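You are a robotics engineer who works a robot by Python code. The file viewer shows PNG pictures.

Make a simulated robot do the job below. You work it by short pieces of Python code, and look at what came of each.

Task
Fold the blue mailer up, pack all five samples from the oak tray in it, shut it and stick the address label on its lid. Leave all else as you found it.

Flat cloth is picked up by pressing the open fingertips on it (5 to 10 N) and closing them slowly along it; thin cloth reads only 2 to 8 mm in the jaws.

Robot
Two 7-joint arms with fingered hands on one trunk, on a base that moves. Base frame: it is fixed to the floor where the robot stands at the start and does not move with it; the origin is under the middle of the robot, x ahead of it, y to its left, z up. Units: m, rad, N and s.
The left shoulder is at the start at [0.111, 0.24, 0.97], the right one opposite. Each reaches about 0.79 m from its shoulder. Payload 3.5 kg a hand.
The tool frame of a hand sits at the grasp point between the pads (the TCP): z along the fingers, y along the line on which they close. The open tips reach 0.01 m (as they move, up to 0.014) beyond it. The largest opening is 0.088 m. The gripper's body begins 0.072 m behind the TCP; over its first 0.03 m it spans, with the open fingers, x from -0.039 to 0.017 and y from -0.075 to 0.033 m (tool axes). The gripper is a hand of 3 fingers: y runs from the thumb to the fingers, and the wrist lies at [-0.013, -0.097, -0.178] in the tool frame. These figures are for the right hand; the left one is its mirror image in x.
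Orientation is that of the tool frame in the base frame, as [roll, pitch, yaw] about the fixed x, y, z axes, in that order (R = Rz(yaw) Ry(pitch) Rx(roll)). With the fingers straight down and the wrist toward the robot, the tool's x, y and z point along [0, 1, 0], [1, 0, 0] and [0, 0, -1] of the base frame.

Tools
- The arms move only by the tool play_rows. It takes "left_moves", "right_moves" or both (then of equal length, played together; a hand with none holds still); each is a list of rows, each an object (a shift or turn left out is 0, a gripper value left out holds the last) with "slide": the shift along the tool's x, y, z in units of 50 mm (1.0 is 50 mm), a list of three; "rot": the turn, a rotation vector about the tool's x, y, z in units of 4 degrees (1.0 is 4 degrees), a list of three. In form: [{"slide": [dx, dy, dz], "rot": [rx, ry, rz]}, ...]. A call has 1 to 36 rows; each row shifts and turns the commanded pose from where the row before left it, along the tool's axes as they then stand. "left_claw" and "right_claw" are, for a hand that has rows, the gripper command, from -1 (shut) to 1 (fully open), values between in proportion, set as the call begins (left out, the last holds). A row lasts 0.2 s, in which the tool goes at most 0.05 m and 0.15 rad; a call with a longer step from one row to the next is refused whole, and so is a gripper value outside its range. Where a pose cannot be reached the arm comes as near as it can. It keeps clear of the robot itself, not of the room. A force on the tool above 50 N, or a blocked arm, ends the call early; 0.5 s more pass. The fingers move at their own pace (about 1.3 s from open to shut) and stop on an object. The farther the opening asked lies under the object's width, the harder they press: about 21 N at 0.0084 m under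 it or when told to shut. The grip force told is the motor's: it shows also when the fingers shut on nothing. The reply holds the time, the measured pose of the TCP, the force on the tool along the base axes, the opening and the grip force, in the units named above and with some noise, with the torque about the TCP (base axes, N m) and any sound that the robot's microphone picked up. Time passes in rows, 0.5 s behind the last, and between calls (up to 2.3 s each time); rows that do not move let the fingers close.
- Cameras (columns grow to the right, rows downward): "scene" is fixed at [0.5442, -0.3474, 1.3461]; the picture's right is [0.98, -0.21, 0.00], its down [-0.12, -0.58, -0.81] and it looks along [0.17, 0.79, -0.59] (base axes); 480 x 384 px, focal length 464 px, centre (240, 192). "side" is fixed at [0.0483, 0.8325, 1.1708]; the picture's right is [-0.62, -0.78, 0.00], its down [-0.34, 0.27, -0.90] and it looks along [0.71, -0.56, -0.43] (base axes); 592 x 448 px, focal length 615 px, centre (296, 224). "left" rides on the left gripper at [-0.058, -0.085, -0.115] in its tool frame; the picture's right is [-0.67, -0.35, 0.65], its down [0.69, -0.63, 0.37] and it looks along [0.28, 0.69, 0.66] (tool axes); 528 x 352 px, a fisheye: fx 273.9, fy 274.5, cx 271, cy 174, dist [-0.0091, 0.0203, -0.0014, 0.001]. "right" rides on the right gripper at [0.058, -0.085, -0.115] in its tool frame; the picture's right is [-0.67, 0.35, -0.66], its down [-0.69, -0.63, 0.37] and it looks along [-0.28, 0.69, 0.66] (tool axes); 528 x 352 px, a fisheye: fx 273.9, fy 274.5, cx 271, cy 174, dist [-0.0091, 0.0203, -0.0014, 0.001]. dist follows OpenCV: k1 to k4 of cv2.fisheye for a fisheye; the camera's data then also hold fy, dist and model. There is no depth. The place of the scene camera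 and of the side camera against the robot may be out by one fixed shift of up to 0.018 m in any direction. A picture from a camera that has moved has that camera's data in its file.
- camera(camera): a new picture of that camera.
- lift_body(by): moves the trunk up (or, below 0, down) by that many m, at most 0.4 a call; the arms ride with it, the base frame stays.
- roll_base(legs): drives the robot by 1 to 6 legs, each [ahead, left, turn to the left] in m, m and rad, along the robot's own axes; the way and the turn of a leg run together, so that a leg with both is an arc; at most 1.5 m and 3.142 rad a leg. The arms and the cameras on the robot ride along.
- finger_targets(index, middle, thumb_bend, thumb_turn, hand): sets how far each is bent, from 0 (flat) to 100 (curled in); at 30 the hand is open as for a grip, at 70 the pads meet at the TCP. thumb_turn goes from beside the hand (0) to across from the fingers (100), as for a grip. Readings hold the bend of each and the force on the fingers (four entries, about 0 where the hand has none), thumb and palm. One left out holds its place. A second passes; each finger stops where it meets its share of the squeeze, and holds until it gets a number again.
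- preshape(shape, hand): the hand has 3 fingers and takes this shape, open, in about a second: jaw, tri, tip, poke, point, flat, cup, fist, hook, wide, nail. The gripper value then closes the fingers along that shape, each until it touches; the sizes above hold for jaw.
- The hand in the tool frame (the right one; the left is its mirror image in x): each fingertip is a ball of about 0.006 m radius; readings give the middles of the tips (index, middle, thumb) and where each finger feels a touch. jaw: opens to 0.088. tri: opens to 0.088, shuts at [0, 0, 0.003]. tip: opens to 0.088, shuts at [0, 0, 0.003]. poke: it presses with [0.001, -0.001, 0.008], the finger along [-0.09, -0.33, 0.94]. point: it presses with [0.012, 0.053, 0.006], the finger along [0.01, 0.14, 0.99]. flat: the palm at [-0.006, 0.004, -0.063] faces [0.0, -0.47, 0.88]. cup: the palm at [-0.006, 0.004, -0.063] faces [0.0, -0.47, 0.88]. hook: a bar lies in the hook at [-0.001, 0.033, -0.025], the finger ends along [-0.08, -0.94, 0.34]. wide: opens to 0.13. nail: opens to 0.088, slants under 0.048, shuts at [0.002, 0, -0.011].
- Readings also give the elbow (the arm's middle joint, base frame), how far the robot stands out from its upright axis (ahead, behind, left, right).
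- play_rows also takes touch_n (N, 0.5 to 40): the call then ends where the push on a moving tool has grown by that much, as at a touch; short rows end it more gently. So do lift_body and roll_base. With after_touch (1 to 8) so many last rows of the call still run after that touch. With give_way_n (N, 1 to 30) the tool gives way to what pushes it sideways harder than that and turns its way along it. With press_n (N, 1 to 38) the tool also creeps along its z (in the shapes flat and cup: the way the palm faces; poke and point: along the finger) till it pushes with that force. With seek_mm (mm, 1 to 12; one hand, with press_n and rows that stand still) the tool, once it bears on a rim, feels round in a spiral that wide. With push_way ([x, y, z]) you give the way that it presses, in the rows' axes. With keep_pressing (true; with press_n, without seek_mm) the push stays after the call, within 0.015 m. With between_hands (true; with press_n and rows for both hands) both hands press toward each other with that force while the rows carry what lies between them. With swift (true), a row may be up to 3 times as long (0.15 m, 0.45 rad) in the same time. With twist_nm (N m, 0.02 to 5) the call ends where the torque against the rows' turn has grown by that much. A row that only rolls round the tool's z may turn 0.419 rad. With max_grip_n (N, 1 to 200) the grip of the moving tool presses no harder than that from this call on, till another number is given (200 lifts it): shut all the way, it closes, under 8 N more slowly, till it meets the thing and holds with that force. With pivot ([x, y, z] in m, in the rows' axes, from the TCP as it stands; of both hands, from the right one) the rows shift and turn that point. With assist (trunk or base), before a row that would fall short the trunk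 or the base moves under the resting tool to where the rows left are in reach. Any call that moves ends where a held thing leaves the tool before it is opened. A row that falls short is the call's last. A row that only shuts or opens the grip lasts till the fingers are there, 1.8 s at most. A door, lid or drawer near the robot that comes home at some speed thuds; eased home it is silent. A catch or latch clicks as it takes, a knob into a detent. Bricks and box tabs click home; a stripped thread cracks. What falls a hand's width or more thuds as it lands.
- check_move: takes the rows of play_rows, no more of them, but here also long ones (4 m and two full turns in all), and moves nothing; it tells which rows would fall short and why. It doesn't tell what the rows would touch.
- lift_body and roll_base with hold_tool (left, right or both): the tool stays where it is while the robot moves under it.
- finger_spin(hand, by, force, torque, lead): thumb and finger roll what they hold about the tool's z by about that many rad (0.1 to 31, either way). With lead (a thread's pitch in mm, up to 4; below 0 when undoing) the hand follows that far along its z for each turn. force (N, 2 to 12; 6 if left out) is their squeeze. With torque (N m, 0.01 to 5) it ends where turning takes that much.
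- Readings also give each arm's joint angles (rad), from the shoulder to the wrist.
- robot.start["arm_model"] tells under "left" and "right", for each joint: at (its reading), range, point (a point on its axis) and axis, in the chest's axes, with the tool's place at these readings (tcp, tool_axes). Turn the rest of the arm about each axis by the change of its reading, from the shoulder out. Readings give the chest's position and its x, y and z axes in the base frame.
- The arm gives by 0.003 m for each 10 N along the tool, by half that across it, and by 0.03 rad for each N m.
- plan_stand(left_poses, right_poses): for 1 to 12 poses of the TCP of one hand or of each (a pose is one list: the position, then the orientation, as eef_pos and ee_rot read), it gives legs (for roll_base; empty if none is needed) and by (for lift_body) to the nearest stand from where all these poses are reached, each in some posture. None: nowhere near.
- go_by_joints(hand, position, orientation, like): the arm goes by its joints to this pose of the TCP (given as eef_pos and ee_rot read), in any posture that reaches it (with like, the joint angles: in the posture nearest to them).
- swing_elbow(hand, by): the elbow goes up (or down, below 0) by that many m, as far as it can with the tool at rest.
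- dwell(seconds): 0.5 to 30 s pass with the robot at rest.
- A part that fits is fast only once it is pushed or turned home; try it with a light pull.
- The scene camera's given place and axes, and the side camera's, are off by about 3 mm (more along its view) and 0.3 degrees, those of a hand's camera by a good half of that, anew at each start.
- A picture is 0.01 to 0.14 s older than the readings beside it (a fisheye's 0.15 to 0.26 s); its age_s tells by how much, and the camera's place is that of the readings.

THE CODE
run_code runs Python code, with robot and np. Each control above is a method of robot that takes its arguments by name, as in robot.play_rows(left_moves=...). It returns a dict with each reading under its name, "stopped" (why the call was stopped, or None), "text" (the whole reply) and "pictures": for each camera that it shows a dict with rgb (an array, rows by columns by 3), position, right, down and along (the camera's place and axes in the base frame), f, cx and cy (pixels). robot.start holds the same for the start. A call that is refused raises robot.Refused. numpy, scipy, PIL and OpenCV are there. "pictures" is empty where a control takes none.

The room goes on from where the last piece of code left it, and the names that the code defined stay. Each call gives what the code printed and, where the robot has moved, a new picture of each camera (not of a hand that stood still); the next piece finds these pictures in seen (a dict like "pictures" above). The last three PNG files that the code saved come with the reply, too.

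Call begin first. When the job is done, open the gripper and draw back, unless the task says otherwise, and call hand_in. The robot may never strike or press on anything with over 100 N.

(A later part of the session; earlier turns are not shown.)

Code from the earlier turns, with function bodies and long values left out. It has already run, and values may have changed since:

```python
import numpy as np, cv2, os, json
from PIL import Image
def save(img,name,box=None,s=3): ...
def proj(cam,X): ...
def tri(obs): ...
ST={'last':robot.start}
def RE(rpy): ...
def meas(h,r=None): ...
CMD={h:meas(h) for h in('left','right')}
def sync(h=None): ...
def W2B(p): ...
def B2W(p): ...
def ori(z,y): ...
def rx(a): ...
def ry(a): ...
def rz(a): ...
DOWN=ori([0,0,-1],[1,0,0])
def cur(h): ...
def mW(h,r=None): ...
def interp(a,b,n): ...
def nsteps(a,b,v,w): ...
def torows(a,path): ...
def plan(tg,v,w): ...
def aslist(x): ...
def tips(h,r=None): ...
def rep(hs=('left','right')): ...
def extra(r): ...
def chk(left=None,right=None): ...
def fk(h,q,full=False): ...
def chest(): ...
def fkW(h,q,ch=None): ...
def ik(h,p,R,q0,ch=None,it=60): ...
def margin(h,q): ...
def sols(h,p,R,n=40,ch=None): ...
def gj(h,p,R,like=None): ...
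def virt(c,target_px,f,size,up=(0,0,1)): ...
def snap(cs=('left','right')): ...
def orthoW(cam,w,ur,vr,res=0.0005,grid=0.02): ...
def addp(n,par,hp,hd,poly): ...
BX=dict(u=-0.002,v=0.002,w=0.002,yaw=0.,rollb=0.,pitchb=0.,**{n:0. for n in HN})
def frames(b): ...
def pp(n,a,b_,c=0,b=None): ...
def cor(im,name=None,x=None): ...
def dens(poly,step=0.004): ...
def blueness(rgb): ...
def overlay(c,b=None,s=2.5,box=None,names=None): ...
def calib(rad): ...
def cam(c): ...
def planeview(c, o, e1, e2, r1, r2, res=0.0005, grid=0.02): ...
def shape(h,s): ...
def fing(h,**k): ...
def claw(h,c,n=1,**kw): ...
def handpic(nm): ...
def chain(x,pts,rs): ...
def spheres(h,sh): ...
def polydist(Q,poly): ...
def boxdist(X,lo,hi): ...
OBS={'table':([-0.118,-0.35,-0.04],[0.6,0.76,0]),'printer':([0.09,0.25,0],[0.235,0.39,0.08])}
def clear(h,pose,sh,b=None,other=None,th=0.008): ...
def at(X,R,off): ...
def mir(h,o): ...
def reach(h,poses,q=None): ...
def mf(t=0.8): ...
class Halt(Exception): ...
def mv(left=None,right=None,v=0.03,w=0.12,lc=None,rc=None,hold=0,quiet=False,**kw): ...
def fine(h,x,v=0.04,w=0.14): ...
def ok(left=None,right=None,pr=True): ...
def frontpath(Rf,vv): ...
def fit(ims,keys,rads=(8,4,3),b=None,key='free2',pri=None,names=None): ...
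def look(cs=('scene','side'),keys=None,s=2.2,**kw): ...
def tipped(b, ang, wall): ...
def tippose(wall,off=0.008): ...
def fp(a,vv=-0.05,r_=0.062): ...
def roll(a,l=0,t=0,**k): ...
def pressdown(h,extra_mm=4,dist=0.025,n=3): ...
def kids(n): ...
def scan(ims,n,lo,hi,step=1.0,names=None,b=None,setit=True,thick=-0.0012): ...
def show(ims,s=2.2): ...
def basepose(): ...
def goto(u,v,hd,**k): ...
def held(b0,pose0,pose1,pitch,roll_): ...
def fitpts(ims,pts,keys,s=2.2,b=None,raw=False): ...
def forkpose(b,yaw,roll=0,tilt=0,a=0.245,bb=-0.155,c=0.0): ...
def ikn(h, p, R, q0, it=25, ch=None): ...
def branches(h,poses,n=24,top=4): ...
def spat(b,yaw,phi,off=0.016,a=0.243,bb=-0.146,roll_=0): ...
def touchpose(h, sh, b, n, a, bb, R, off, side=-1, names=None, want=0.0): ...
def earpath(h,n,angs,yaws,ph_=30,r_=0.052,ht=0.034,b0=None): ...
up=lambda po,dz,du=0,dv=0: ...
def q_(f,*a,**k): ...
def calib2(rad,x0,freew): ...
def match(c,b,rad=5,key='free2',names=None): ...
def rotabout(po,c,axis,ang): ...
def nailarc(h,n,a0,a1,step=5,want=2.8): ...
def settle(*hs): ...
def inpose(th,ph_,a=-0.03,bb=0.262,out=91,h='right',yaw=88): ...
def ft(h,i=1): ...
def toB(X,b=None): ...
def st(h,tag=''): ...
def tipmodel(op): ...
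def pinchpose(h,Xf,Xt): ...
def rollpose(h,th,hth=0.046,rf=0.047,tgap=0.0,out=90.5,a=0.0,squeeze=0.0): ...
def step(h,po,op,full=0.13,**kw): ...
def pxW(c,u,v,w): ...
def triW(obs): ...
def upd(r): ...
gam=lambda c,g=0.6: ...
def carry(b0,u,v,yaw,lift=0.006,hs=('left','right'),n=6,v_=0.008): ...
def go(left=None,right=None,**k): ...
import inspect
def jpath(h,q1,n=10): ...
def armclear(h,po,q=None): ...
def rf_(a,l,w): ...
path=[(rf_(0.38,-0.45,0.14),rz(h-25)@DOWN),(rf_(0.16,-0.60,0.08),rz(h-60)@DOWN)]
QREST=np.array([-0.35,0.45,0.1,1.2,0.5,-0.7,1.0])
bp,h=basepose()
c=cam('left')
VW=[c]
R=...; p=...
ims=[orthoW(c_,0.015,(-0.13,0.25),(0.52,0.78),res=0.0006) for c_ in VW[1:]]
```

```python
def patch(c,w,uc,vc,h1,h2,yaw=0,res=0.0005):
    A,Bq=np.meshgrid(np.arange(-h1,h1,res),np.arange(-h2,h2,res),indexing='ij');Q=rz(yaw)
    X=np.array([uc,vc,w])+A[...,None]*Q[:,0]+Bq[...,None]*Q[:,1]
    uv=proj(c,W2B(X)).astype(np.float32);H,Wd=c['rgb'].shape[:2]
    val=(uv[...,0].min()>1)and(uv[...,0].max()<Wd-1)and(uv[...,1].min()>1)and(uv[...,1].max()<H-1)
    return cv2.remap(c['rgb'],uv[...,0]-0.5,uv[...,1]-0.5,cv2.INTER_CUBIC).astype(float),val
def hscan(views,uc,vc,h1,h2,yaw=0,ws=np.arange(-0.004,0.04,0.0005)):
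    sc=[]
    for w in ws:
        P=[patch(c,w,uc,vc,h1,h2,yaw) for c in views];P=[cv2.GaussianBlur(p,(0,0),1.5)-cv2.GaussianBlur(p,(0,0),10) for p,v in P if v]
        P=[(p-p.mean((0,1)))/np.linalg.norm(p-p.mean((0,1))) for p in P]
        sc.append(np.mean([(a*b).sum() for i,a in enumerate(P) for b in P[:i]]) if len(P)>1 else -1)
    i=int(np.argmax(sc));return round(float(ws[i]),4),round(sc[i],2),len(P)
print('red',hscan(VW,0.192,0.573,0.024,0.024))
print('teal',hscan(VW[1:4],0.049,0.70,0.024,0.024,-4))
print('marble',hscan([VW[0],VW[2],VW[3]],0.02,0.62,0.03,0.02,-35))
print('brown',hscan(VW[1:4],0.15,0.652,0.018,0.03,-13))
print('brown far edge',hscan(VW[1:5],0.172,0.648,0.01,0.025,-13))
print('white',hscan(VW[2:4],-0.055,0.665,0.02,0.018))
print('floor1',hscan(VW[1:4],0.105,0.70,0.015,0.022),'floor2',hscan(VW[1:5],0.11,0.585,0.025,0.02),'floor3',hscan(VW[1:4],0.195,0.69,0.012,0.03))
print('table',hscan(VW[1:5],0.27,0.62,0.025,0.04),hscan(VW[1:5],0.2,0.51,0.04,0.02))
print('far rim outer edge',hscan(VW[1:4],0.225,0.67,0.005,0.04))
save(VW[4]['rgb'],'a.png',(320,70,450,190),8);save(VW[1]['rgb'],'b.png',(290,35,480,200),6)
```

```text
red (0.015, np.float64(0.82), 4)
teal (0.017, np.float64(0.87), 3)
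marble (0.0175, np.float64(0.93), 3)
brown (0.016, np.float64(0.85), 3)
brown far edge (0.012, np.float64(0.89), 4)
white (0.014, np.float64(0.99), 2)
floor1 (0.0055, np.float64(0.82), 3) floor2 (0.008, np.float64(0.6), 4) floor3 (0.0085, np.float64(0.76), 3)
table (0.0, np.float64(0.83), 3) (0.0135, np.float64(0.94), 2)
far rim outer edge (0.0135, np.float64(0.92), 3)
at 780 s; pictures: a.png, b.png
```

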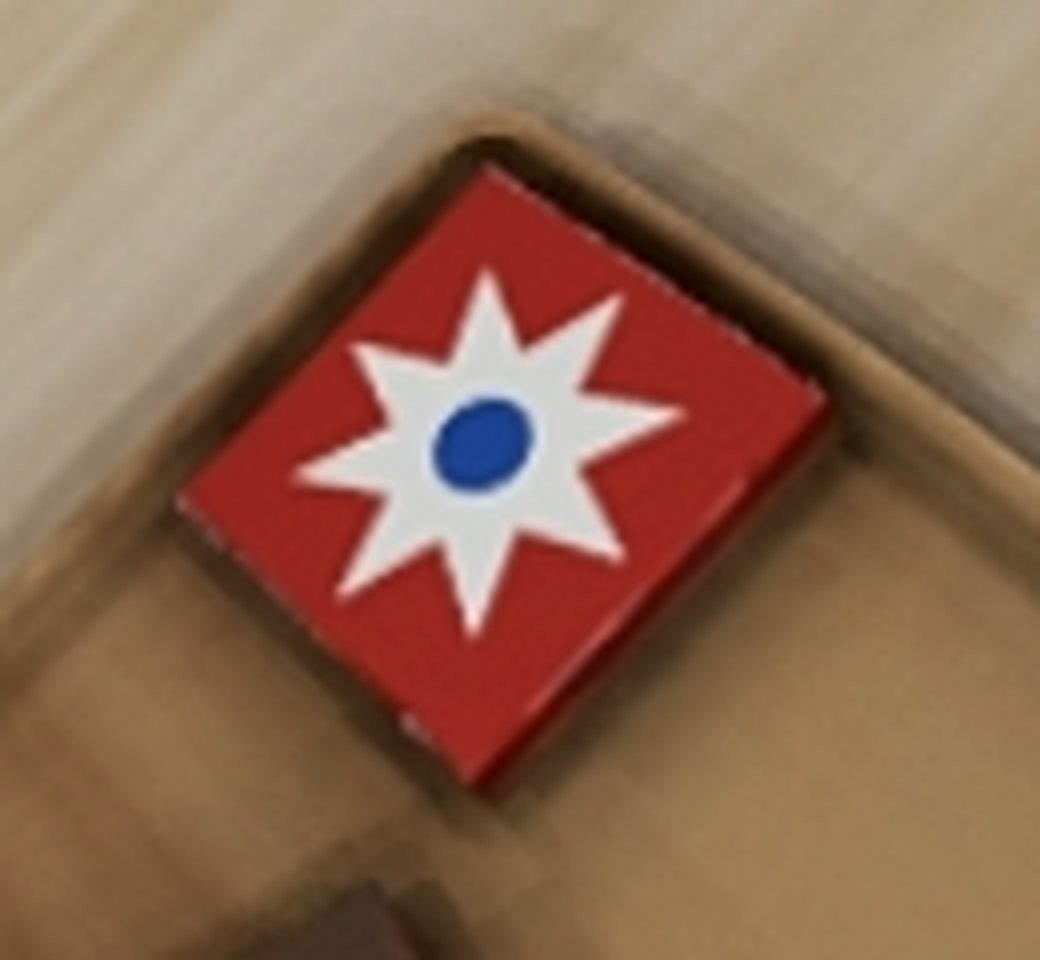

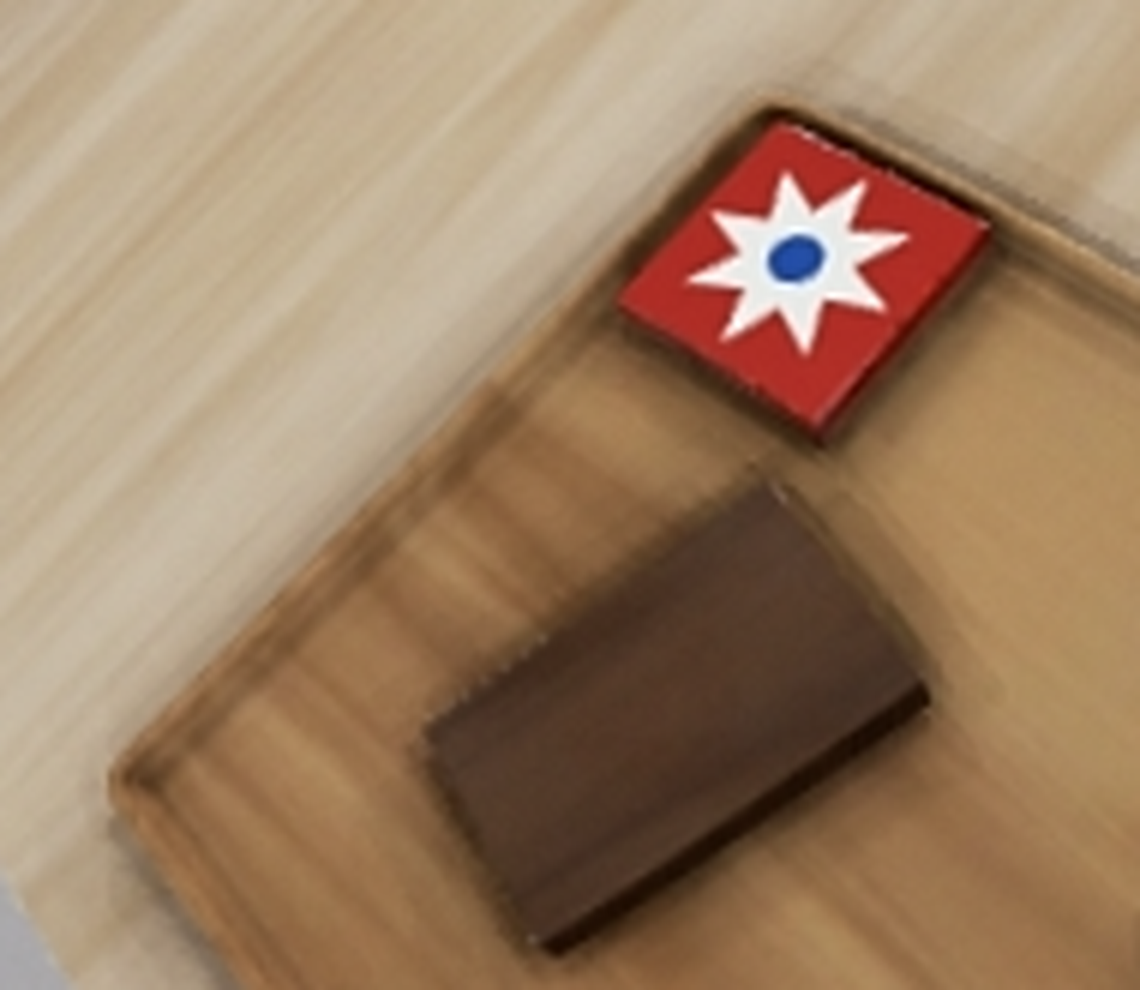

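```python
from scipy.optimize import minimize
from scipy.ndimage import map_coordinates
def rectpts(x,n=14,inset=0.0):
    u,v,yaw,l1,l2,w=x;Q=rz(yaw);t=np.linspace(-0.85,0.85,n);P=[];Nn=[]
    for s in(-1,1):
        P+=[np.array([u,v,w])+s*l1/2*Q[:,0]+k*l2/2*Q[:,1] for k in t];Nn+=[s*Q[:,0]]*n
        P+=[np.array([u,v,w])+s*l2/2*Q[:,1]+k*l1/2*Q[:,0] for k in t];Nn+=[s*Q[:,1]]*n
    return np.array(P),np.array(Nn)
def samp(c,X):
    uv=proj(c,W2B(X));H,Wd=c['rgb'].shape[:2];val=(uv[:,0]>2)&(uv[:,0]<Wd-2)&(uv[:,1]>2)&(uv[:,1]<H-2)
    if 'fl' not in c: c['fl']=np.log(c['rgb'].astype(float)+20)
    return np.stack([map_coordinates(c['fl'][...,k],[uv[:,1]-.5,uv[:,0]-.5],order=1,mode='nearest') for k in range(3)],1),val
def rectfit(views,x0,free=(0,1,2,3,4,5),ds=(0.002,0.001)):
    x=np.array(x0,float);sc=np.array([.001,.001,1,.001,.001,.001]);free=list(free)
    for d in ds:
        def f(z):
            y=x.copy();y[free]+=z*sc[free];P,Nn=rectpts(y);s=0
            for c in views:
                a,va=samp(c,P+d*Nn);b,vb=samp(c,P-d*Nn);s+=(np.sqrt(np.linalg.norm(a-b,axis=1))*(va&vb)).sum()
            return -s
        r=minimize(f,np.zeros(len(free)),method='Nelder-Mead',options=dict(initial_simplex=np.r_[np.zeros((1,len(free))),np.eye(len(free))*1.2],xatol=.03,fatol=.01,maxiter=900));x[free]+=r.x*sc[free]
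    return x
def drawrect(c,xs,s=3,box=None):
    im=cv2.resize(c['rgb'],None,fx=s,fy=s,interpolation=cv2.INTER_CUBIC)
    for x in xs:
        for q in proj(c,W2B(rectpts(x,20)[0])): cv2.circle(im,(int(q[0]*s),int(q[1]*s)),1,(255,255,0),-1)
    return im if box is None else im[box[1]*s:box[3]*s,box[0]*s:box[2]*s]
S={'red':([0.192,0.573,0,0.053,0.053,0.015],VW),'teal':([0.048,0.700,-5,0.0525,0.0525,0.017],VW[1:4]),'marble':([0.019,0.620,-35,0.075,0.05,0.018],[VW[0],VW[2],VW[3]]),
   'brown':([0.149,0.653,-11,0.05,0.075,0.016],VW[1:5]),'white':([-0.063,0.650,0,0.05,0.075,0.014],VW[2:4])}
SM={}
for k,(x0,vs) in S.items(): SM[k]=rectfit(vs,x0);print(k,np.round(SM[k],4))
Image.fromarray(drawrect(VW[2],SM.values(),4,(270,10,528,330))).save('a.png');Image.fromarray(drawrect(VW[3],SM.values(),4,(260,0,528,250))).save('b.png')
```

```text
red [0.1895 0.5742 1.753  0.052  0.0542 0.018 ]
teal [ 0.0483  0.7004 -5.8413  0.0521  0.0524  0.0163]
marble [  0.0189   0.6197 -33.8619   0.0756   0.0509   0.0165]
brown [  0.1495   0.6552 -10.9934   0.0476   0.0771   0.0152]
white [-0.0637  0.6501  0.0139  0.0503  0.0764  0.015 ]
at 780 s; pictures: a.png, b.png
```

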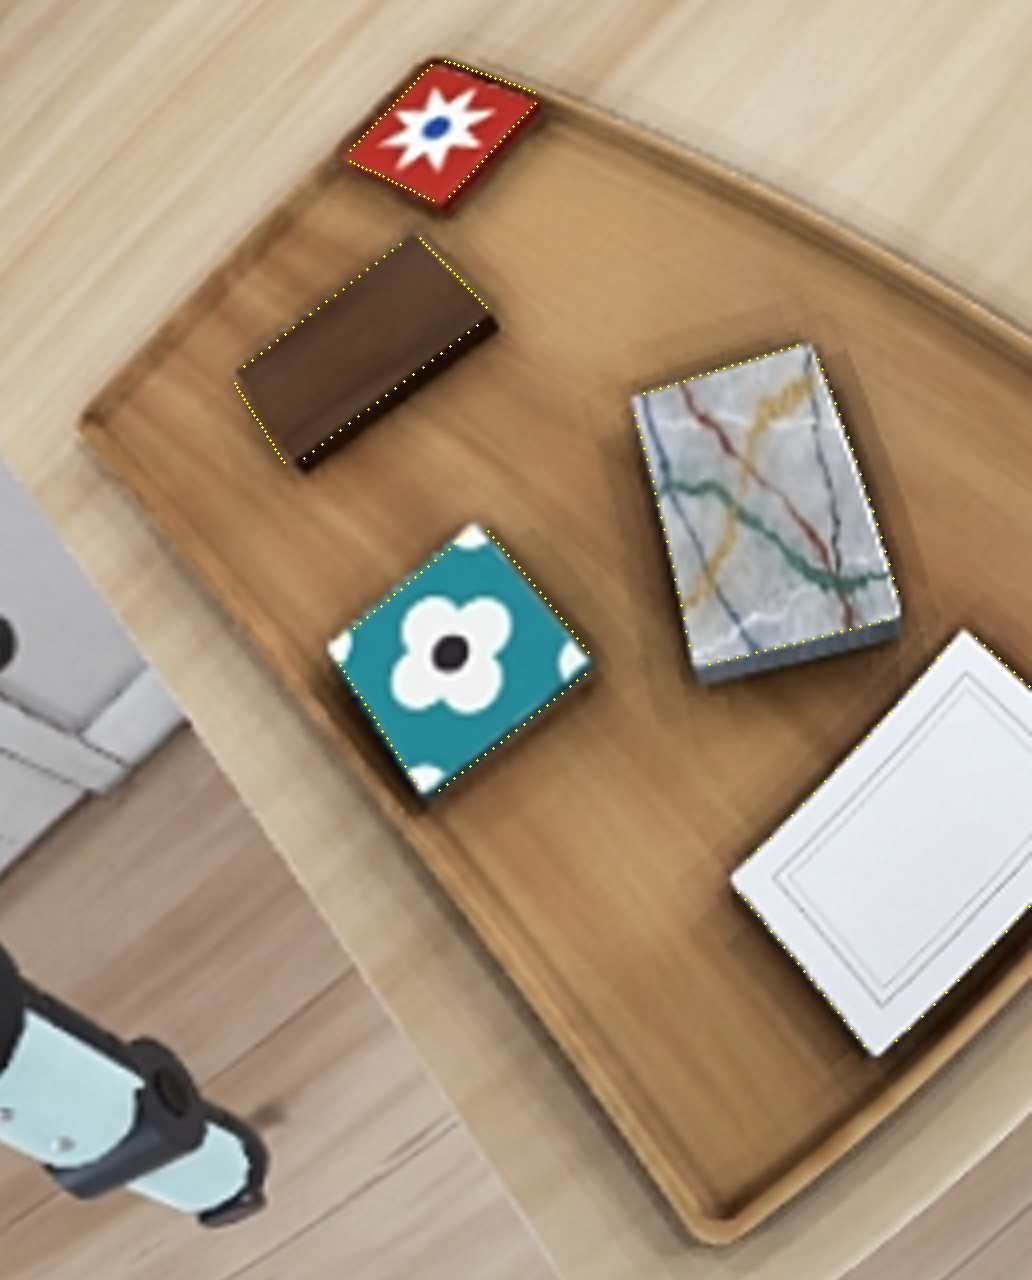

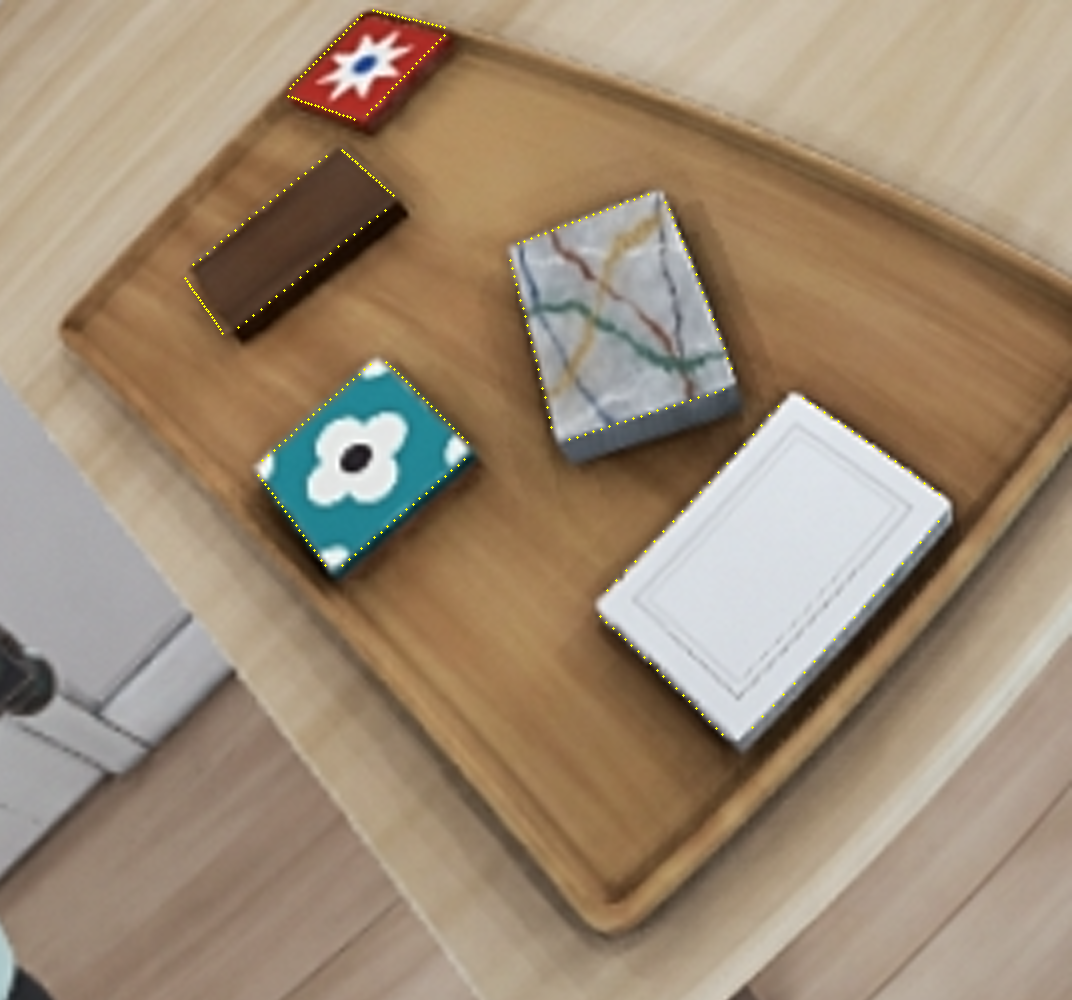

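```python
go(left=[up(cur('left'),0.09)],v=0.04)
goto(-0.44,0.12,0)
print(cur('left'),ST['last']['left_joint angles'])
OBS['tray']=([-0.103,0.538,0],[0.226,0.74,0.005])
def pickpose(k,psi,w=0.0155):
    x=SM[k];R=rz(psi)@DOWN;return (np.array([x[0],x[1],w])-0.001*R[:,0],R)
def boxpose(a,b,w,dy=-90):
    p=pp('base',a,b);p[2]=w;return (p,rz(BX['yaw']+dy)@DOWN)
PK={'white':pickpose('white',90),'marble':pickpose('marble',SM['marble'][2]+90),'brown':pickpose('brown',SM['brown'][2]),'teal':pickpose('teal',SM['teal'][2])}
for k,po in PK.items():
    print(k);reach('left',[up(po,0.1),po])
print('to box');reach('left',[(np.array([0.0,0.45,0.16]),rz(0)@DOWN),(np.array([-0.02,0.2,0.16]),rz(-45)@DOWN),boxpose(0.005,-0.04,0.14),boxpose(0.005,-0.04,0.015),boxpose(0.005,0.045,0.015)])
for a,b,c_ in[(0.005,-0.04,1.0),(0.005,0.045,0.45),(0.005,-0.04,0.45)]:
    print(a,b,clear('left',boxpose(a,b,0.014),c_,th=0.03))
```

```text
base at [-0.4362  0.1168] heading 0.2 None []
(array([0.1319, 0.5031, 0.1737]), array([[-0.0081,  1.    , -0.0007],
       [ 0.9999,  0.0081,  0.009 ],
       [ 0.009 , -0.0006, -1.    ]])) [0.625, 1.009, -0.079, 1.724, 1.36, -1.646, 0.85]
white
    [ 0.1   1.06  0.17  1.98  1.47 -2.54  2.69] e 0.0000 elbow [-0.35  0.61  0.24]
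    [ 0.08  0.88  0.05  1.82  1.   -2.16  2.42] e 0.0000 elbow [-0.36  0.58  0.19]
marble
    [ 0.23  1.06  0.06  1.9   1.13 -1.96  1.86] e 0.0001 elbow [-0.32  0.61  0.24]
    [ 0.19  0.92 -0.07  1.73  0.82 -1.66  1.75] e 0.0000 elbow [-0.33  0.59  0.2 ]
brown
    [ 0.71  0.99  0.05  1.    1.55 -1.39 -0.13] e 0.0001 elbow [-0.21  0.58  0.26]
    [ 0.72  0.85  0.05  0.73  1.47 -1.17 -0.43] e 0.0000 elbow [-0.19  0.55  0.23]
teal
    [ 0.26  1.11  0.27  1.32  1.67 -1.36 -0.03] e 0.0000 elbow [-0.31  0.62  0.26]
    [ 0.3   0.93  0.23  1.13  1.53 -1.19 -0.27] e 0.0000 elbow [-0.3   0.59  0.21]
to box
    [ 0.22  1.1   0.06  2.28  1.36 -1.69  1.17] e 0.0000 elbow [-0.32  0.62  0.25]
    [ 0.8   0.79 -0.59  2.31  1.41 -1.76  1.  ] e 0.0000 elbow [-0.17  0.52  0.22]
    [ 1.41 -0.21 -0.8   0.97  1.48 -1.4  -0.04] e 0.0003 elbow [-0.11  0.2   0.28]
    [ 1.29 -0.34 -0.84  0.6   1.37 -1.1  -0.43] e 0.0002 elbow [-0.15  0.17  0.25]
    [ 1.07 -0.03 -0.89  1.14  1.37 -1.28 -0.23] e 0.0001 elbow [-0.13  0.27  0.2 ]
0.005 -0.04 {'base': ('index', 2.7), 'lid': ('wrist', 18.6), 'tuck': ('wrist', 29.7), 'feR': ('middle', 21.6), 'beR': ('middle', 13.7), 'outR': ('middle', 15.7), 'spR': ('middle', 26.8), 'inR': ('middle', 6.6), 'table': ('index', 4.7)}
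0.005 0.045 {'base': ('index', 2.5), 'lid': ('wrist', 25.0), 'beL': ('thumb', 29.1), 'wingL': ('wrist', 18.2), 'outL': ('ring', 23.4), 'spL': ('ring', 22.4), 'inL': ('thumb', 22.0), 'table': ('index', 4.5)}
0.005 -0.04 {'base': ('index', 2.5), 'lid': ('wrist', 18.6), 'tuck': ('wrist', 29.7), 'feR': ('middle', 27.5), 'beR': ('middle', 21.2), 'outR': ('middle', 23.3), 'spR': ('middle', 29.9), 'inR': ('middle', 14.2), 'table': ('index', 4.5)}
at 782 s; pictures: scene, right, left, side
```

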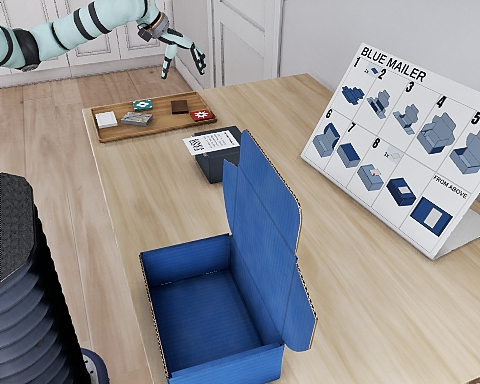

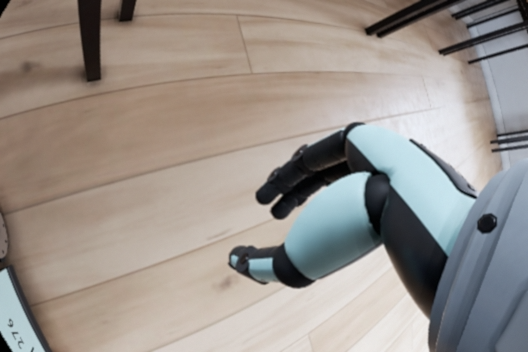

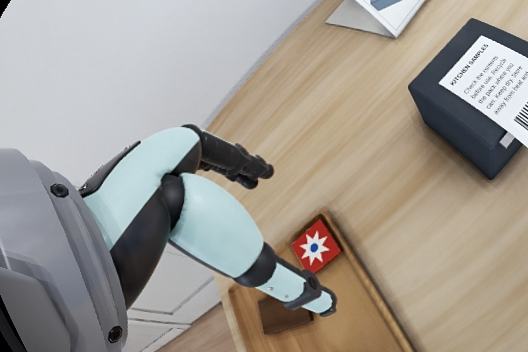

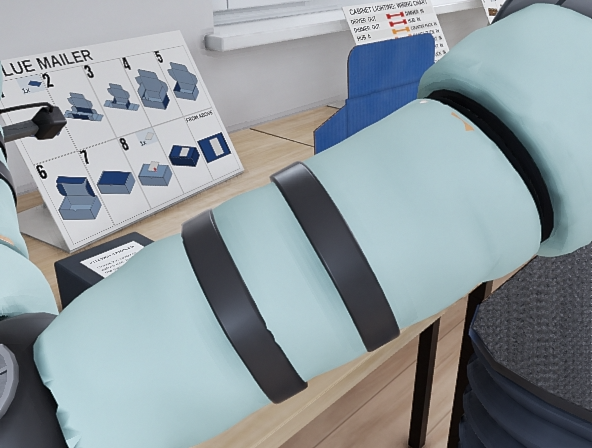

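```python
def hover(k,op,h=0.045):
    po=PK[k];c_=min(1,op/0.044-1)
    go(left=[up(po,0.11)],lc=c_,v=0.04,w=0.14);go(left=[up(po,h)],v=0.025);upd(robot.dwell(seconds=0.6))
    c=cam('left');x=rectfit([c],SM[k],free=(0,1,2),ds=(0.0015,));print(k,'model',np.round(SM[k][:3],4),'refit',np.round(x[:3],4),'width',ST['last']['left_grip_width'],mW('left')[0])
    Image.fromarray(drawrect(c,[SM[k]],3,(180,100,528,352))).save('a.png');return c,x
go(left=[(np.array([0.03,0.60,0.16]),rz(40)@DOWN)],v=0.04)
c,x=hover('white',0.088)
```

```text
white model [-0.0637  0.6501  0.0139] refit [-0.063   0.65    0.2229] width 0.082 [-0.0654  0.6522  0.0587]
at 788 s; pictures: scene, left, side, a.png
```

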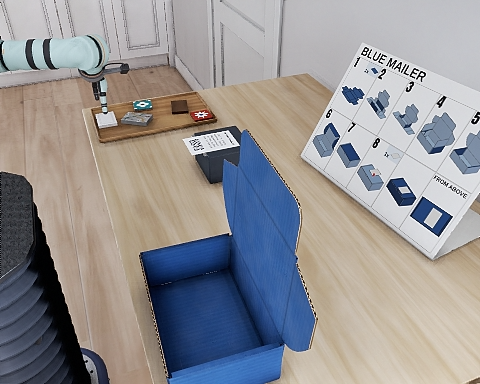

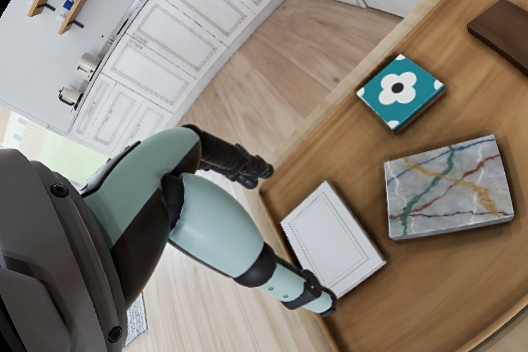

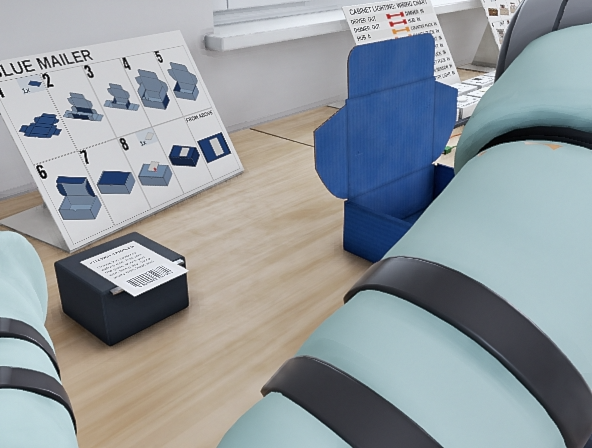

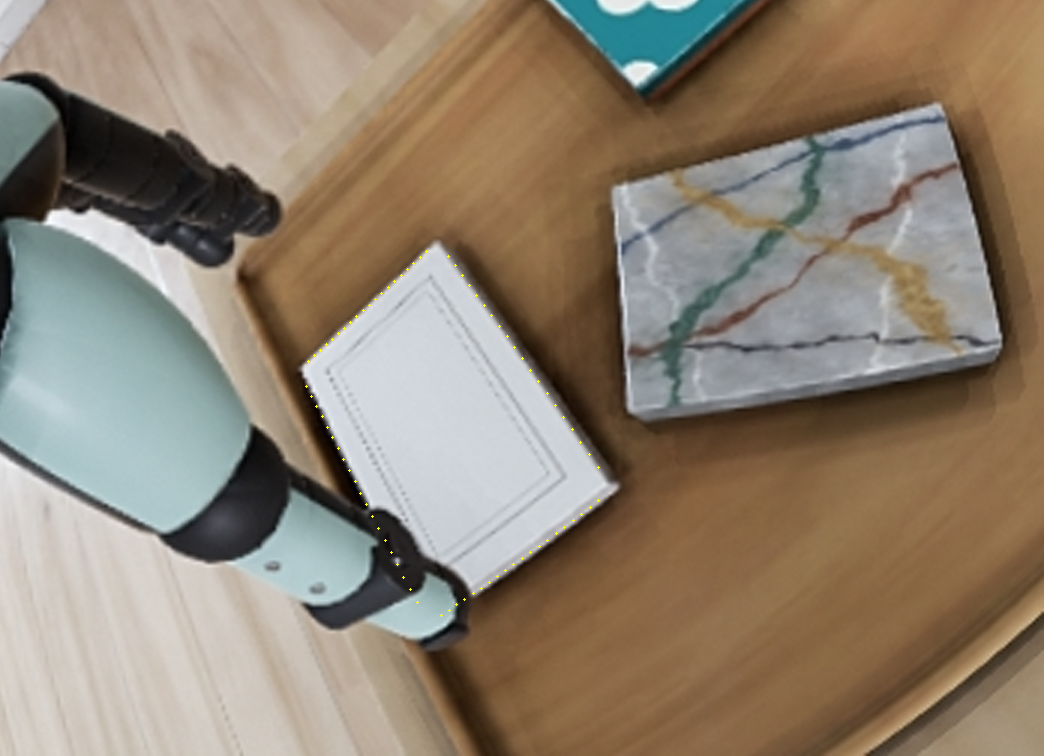

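```python
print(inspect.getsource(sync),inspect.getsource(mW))
settle('left');go(left=up(PK['white'],0.025),v=0.012,lc=1,hold=2)
upd(robot.dwell(seconds=0.5));print(mW('left'),ST['last']['left_fingertips'],ST['last']['left_grip_width'],tips('left'))
```

```text
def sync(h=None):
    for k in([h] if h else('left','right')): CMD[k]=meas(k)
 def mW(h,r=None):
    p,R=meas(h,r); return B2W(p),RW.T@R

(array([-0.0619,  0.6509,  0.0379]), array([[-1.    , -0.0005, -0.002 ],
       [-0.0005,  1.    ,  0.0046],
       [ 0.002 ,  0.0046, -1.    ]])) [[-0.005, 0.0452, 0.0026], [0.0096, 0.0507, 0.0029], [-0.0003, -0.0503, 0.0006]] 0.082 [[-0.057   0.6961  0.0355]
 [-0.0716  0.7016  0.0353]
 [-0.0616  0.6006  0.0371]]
at 790 s; pictures: scene, left, side
```

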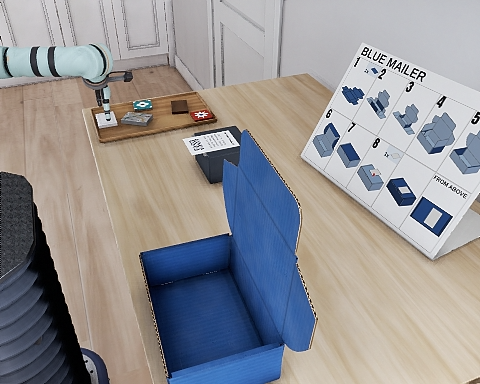

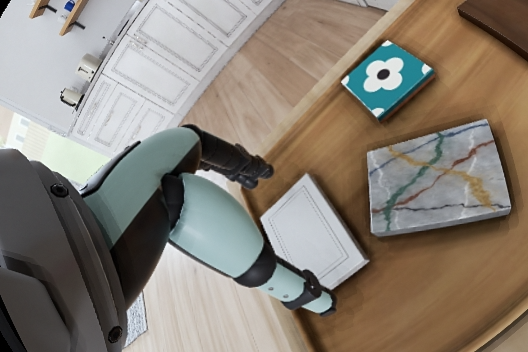

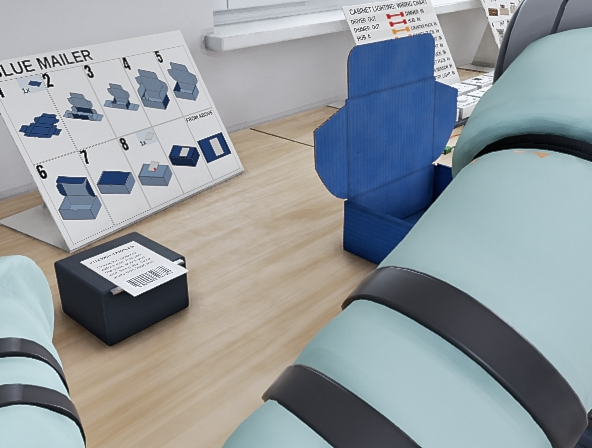

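```python
def mpos(h,n=4):
    P=[]
    for i in range(n): upd(robot.dwell(seconds=0.5));P.append(mW(h)[0])
    return np.mean(P,0),np.std(P,0)
def fine(h,po,n=3):
    m,s=mpos(h,n);c=cur(h);off=m-c[0]
    CMD[h]=(W2B(m),CMD[h][1]);go(**{h:po},v=0.006);return off
print(mpos('left'),cur('left')[0])
PW=up(PK['white'],0,0,0.0015)
print(fine('left',up(PW,0.012)));print(mpos('left',3),tips('left'))
r=mv(left=up(PW,-0.004),v=0.003,touch_n=3,quiet=True);print(mpos('left',2),mf(0.5),ST['last']['left_finger forces'],tips('left'))
```

```text
(array([-0.0619,  0.651 ,  0.0378]), array([0., 0., 0.])) [-0.0627  0.6501  0.0405]
[ 0.0008  0.0009 -0.0027]
(array([-0.0623,  0.6512,  0.0283]), array([0., 0., 0.])) [[-0.0573  0.6965  0.026 ]
 [-0.0719  0.702   0.0258]
 [-0.062   0.601   0.0274]]
(array([-0.0625,  0.6525,  0.0149]), array([0., 0., 0.])) {'left': array([ 0.25, -1.29,  3.41]), 'right': array([ 0.17, -0.17,  0.47])} [0.0, 3.8, 0.0, 0.0, 0.0, 0.1] [[-0.0576  0.6974  0.0134]
 [-0.0717  0.7022  0.0119]
 [-0.0624  0.6019  0.0144]]
at 799 s; pictures: scene, left, side
```

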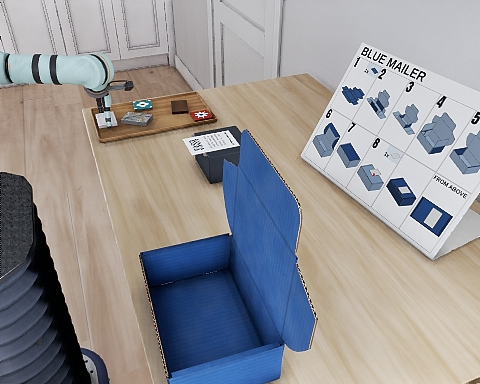

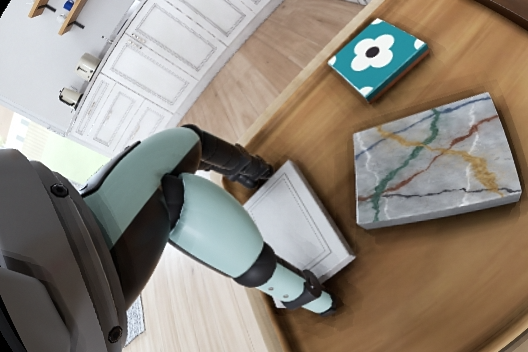

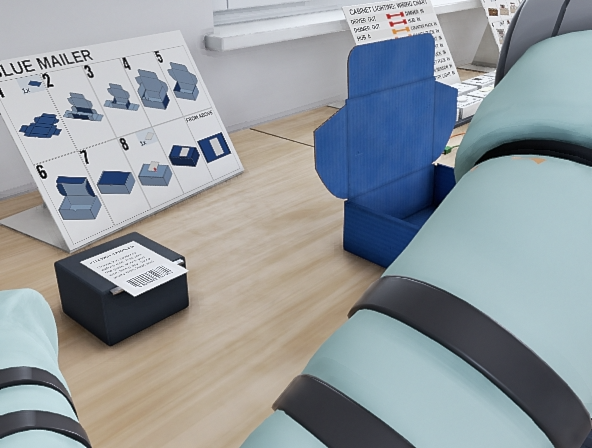

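```python
p,R=cur('left');print(p)
go(left=(p+[0,-0.001,0.0012],R@rx(-1.4)),v=0.002,hold=2);print(tips('left'),mf(0.5)['left'],ST['last']['left_finger forces'])
claw('left',-1,7,max_grip_n=10);print(tips('left'),ST['last']['left_grip_width'],ST['last']['left_finger forces'],mf(0.5)['left'],ST['last']['left_touch'])
go(left=up(cur('left'),0.012),v=0.003,hold=2);print(ST['last']['left_grip_width'],ST['last']['left_finger forces'],mf(1)['left'])
c=cam('left');save(c['rgb'],'a.png',(200,120,420,340),4)
```

```text
[-0.0627  0.6516  0.0115]
[[-0.058   0.6978  0.0129]
 [-0.0718  0.7042  0.0127]
 [-0.0627  0.6023  0.0122]] [-0.06 -0.39  0.78] [0.1, 0.0, 0.0, 0.0, 0.7, 0.0]
[[-0.0554  0.6934  0.0133]
 [-0.0687  0.6929  0.0139]
 [-0.0601  0.61    0.0117]] 0.0723 [3.7, 4.3, 0.0, 0.0, 11.4, 0.0] [ 0.04 -0.17  3.28] [[-0.0051, 0.0375, 0.0015], [0.0086, 0.037, 0.0026], [-0.0006, -0.0398, 0.0019]]
0.0723 [3.9, 5.0, 0.0, 0.0, 8.9, 0.1] [-0.35 -0.17 -0.41]
at 805 s; pictures: scene, left, side, a.png
```

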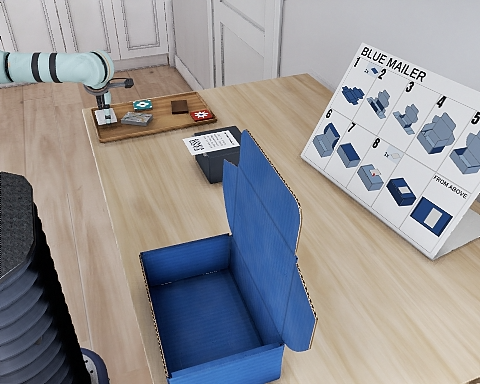

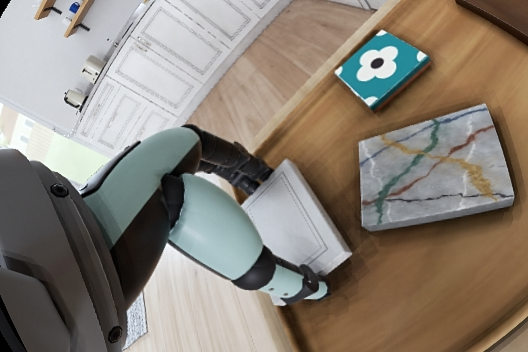

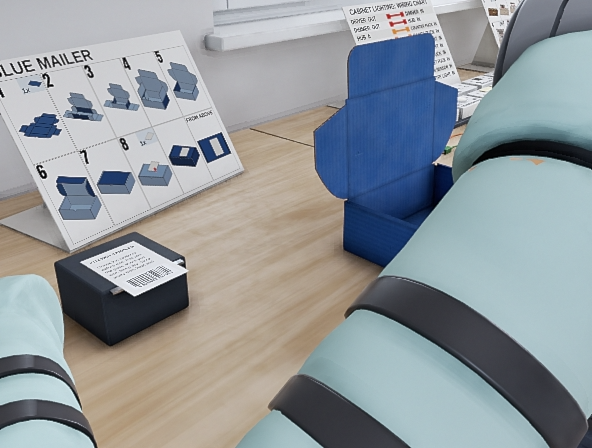

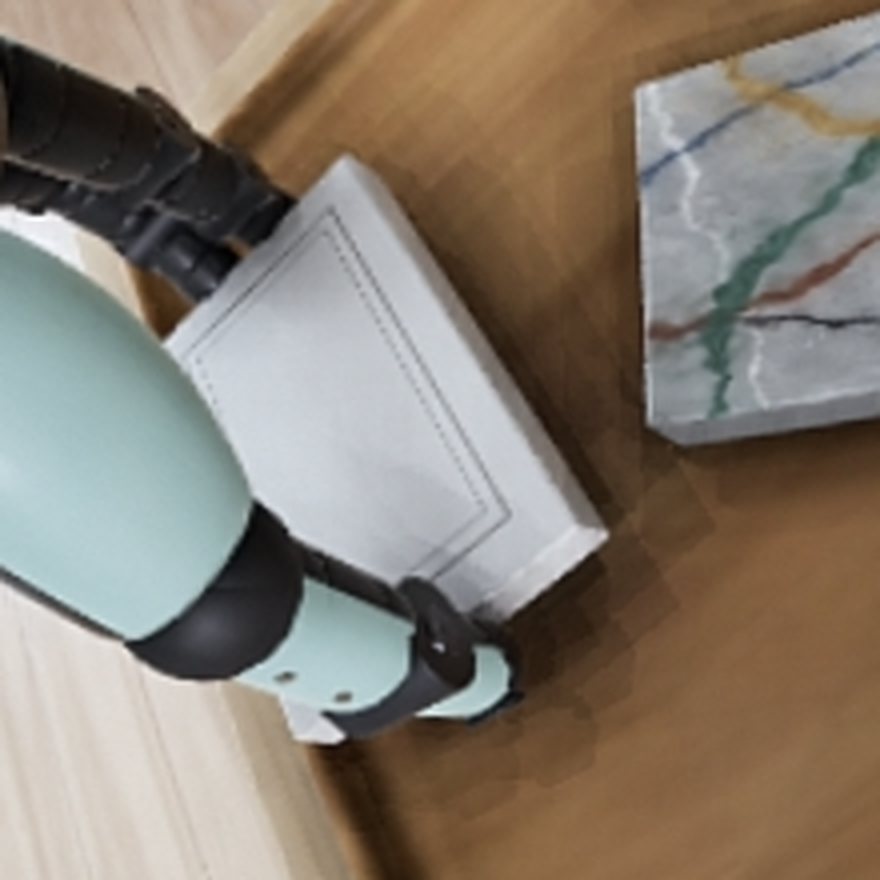

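```python
def yawof(R): y=R[:,1];return np.degrees(np.arctan2(y[1],y[0]))
def tobox(a,b,dy=-82,wst=0.05):
    p,R=cur('left');y0=yawof(R);T=rz(-y0)@R;y1=BX['yaw']+dy
    X=pp('base',a,b)
    path=[(np.array([p[0],p[1],0.06]),R),(np.array([-0.01,0.50,0.06]),rz(min(y0,30))@T),(np.array([-0.025,0.30,0.07]),rz(-25)@T),(np.array([-0.025,0.12,0.12]),rz(-60)@T),(np.array([X[0],X[1],0.12]),rz(y1)@T),(np.array([X[0],X[1],wst]),rz(y1)@T)]
    P=[cur('left')]+path
    bad=[(np.round(q[0],2),c_) for a_,b_ in zip(P[1:],P[2:]) for q in interp(a_,b_,6) for c_ in [clear('left',q,0.7,th=0.012)] if c_]
    assert not bad,bad
    go(left=path[:1],v=0.012);go(left=path[1:5],v=0.025,w=0.09);print('above box, width',ST['last']['left_grip_width'])
    go(left=path[5:],v=0.012);print(mW('left')[0],mf(0.5)['left'],ST['last']['left_grip_width'])
tobox(0.003,-0.038,wst=0.035)
ims=look(('scene','left'))
```

```text
above box, width 0.071
[-0.0121 -0.1569  0.0342] [ 0.07 -0.1  -0.27] 0.071
at 818 s; pictures: scene, left, side, a.png, b.png
```

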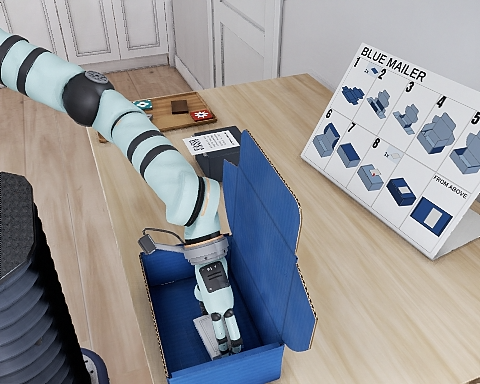

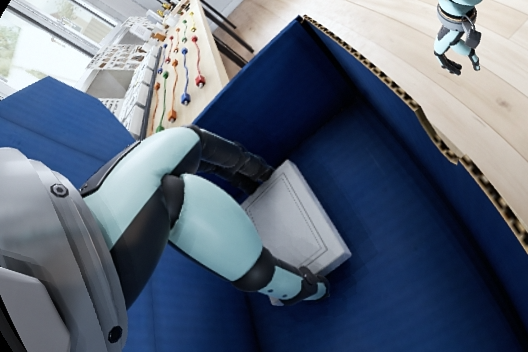

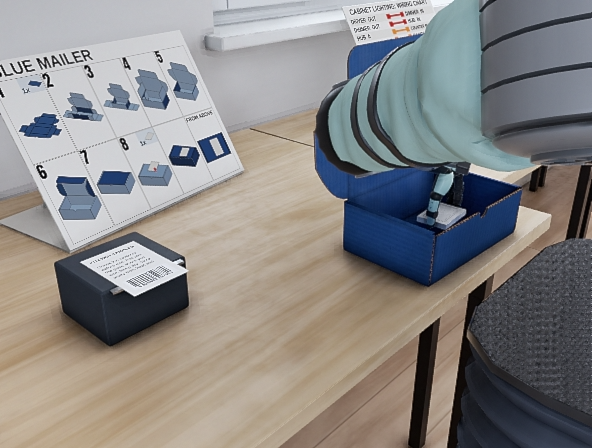

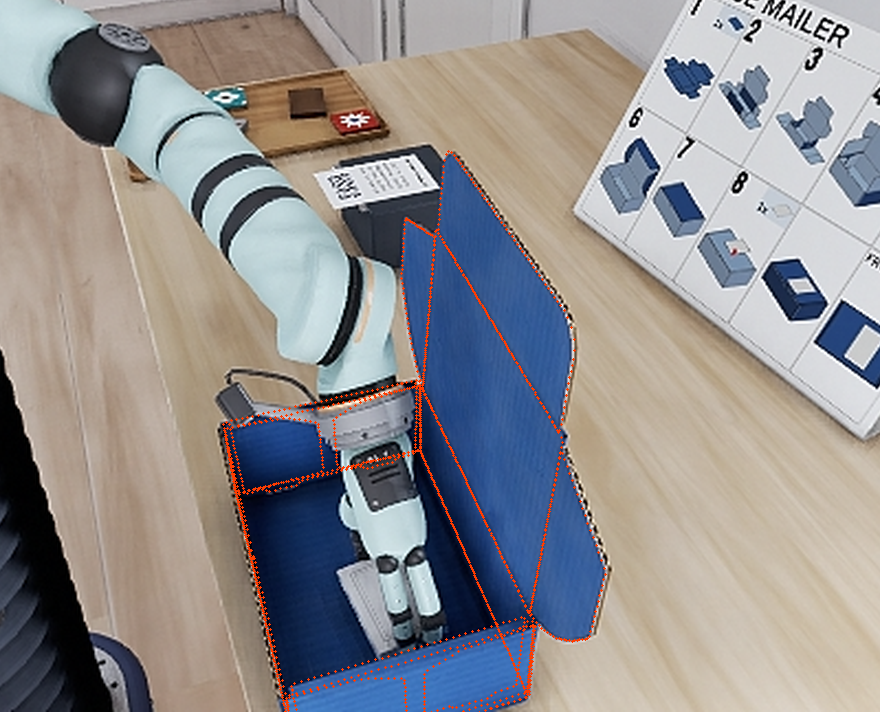

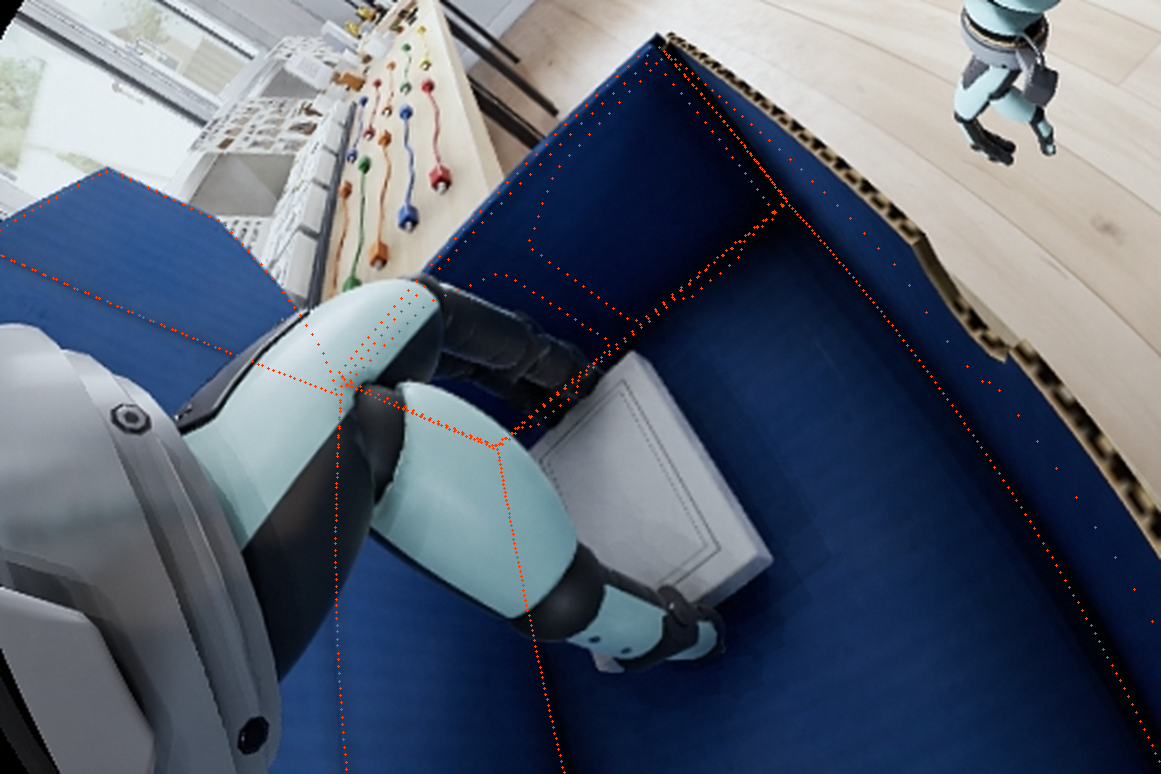

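```python
def setdown(wexp,opn,n=2.5):
    p,R=cur('left')
    if p[2]>wexp+0.008: go(left=(np.array([p[0],p[1],wexp+0.008]),R),v=0.008)
    upd(robot.dwell(seconds=0.5))
    for k in range(4):
        r=mv(left=(np.array([p[0],p[1],wexp-0.005]),R),v=0.002,touch_n=n,quiet=True);f=mf(0.5)['left'];print('down at',mW('left')[0],f,ST['last']['left_finger forces'])
        if f[2]>0.6 or not r['stopped']: break
    assert f[2]>0.6,'no touch'
    claw('left',min(1,opn/0.044-1),5);print('open',ST['last']['left_grip_width'],ST['last']['left_finger forces'],np.round(toB(tips('left'))*1000))
    go(left=up(cur('left'),0.015),v=0.005);go(left=(np.array([p[0],p[1],0.12]),R),v=0.02)
p,R=cur('left');go(left=(p,rz(-6)@R),w=0.05)
setdown(0.012,0.088)
ims=look(('scene','left'))
```

```text
>> ["stopped in row 5 (left hand): the force on the tool changed by as much as was asked; the commanded pose now lies on the row's line, as far along as the tool got"]
down at [-0.0133 -0.1564  0.0131] [ 0.09 -0.89 -0.11] [3.2, 4.9, 0.0, 0.2, 8.2, 0.1]
  >> ["stopped in row 2 (left hand): the force on the tool changed by as much as was asked; the commanded pose now lies on the row's line, as far along as the tool got"]
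down at [-0.0133 -0.1561  0.013 ] [-0.18 -0.    0.44] [3.8, 4.8, 0.1, 0.0, 8.5, 0.1]
  >> ["stopped in row 2 (left hand): the force on the tool changed by as much as was asked; the commanded pose now lies on the row's line, as far along as the tool got"]
down at [-0.0132 -0.1566  0.0114] [ 0.    0.19 -0.16] [3.9, 4.8, 0.1, 0.0, 9.0, 0.1]
  >> ["stopped in row 2 (left hand): the force on the tool changed by as much as was asked; the commanded pose now lies on the row's line, as far along as the tool got"]
down at [-0.0126 -0.1564  0.0114] [0.06 0.02 0.45] [3.8, 4.8, 0.0, 0.1, 9.1, 0.0]
Traceback (most recent call last):
  File "code120", line 12, in <module>
    setdown(0.012,0.088)
    ~~~~~~~^^^^^^^^^^^^^
  File "code120", line 8, in setdown
    assert f[2]>0.6,'no touch'
           ^^^^^^^^
AssertionError: no touch
at 827 s; pictures: scene, left, side
```

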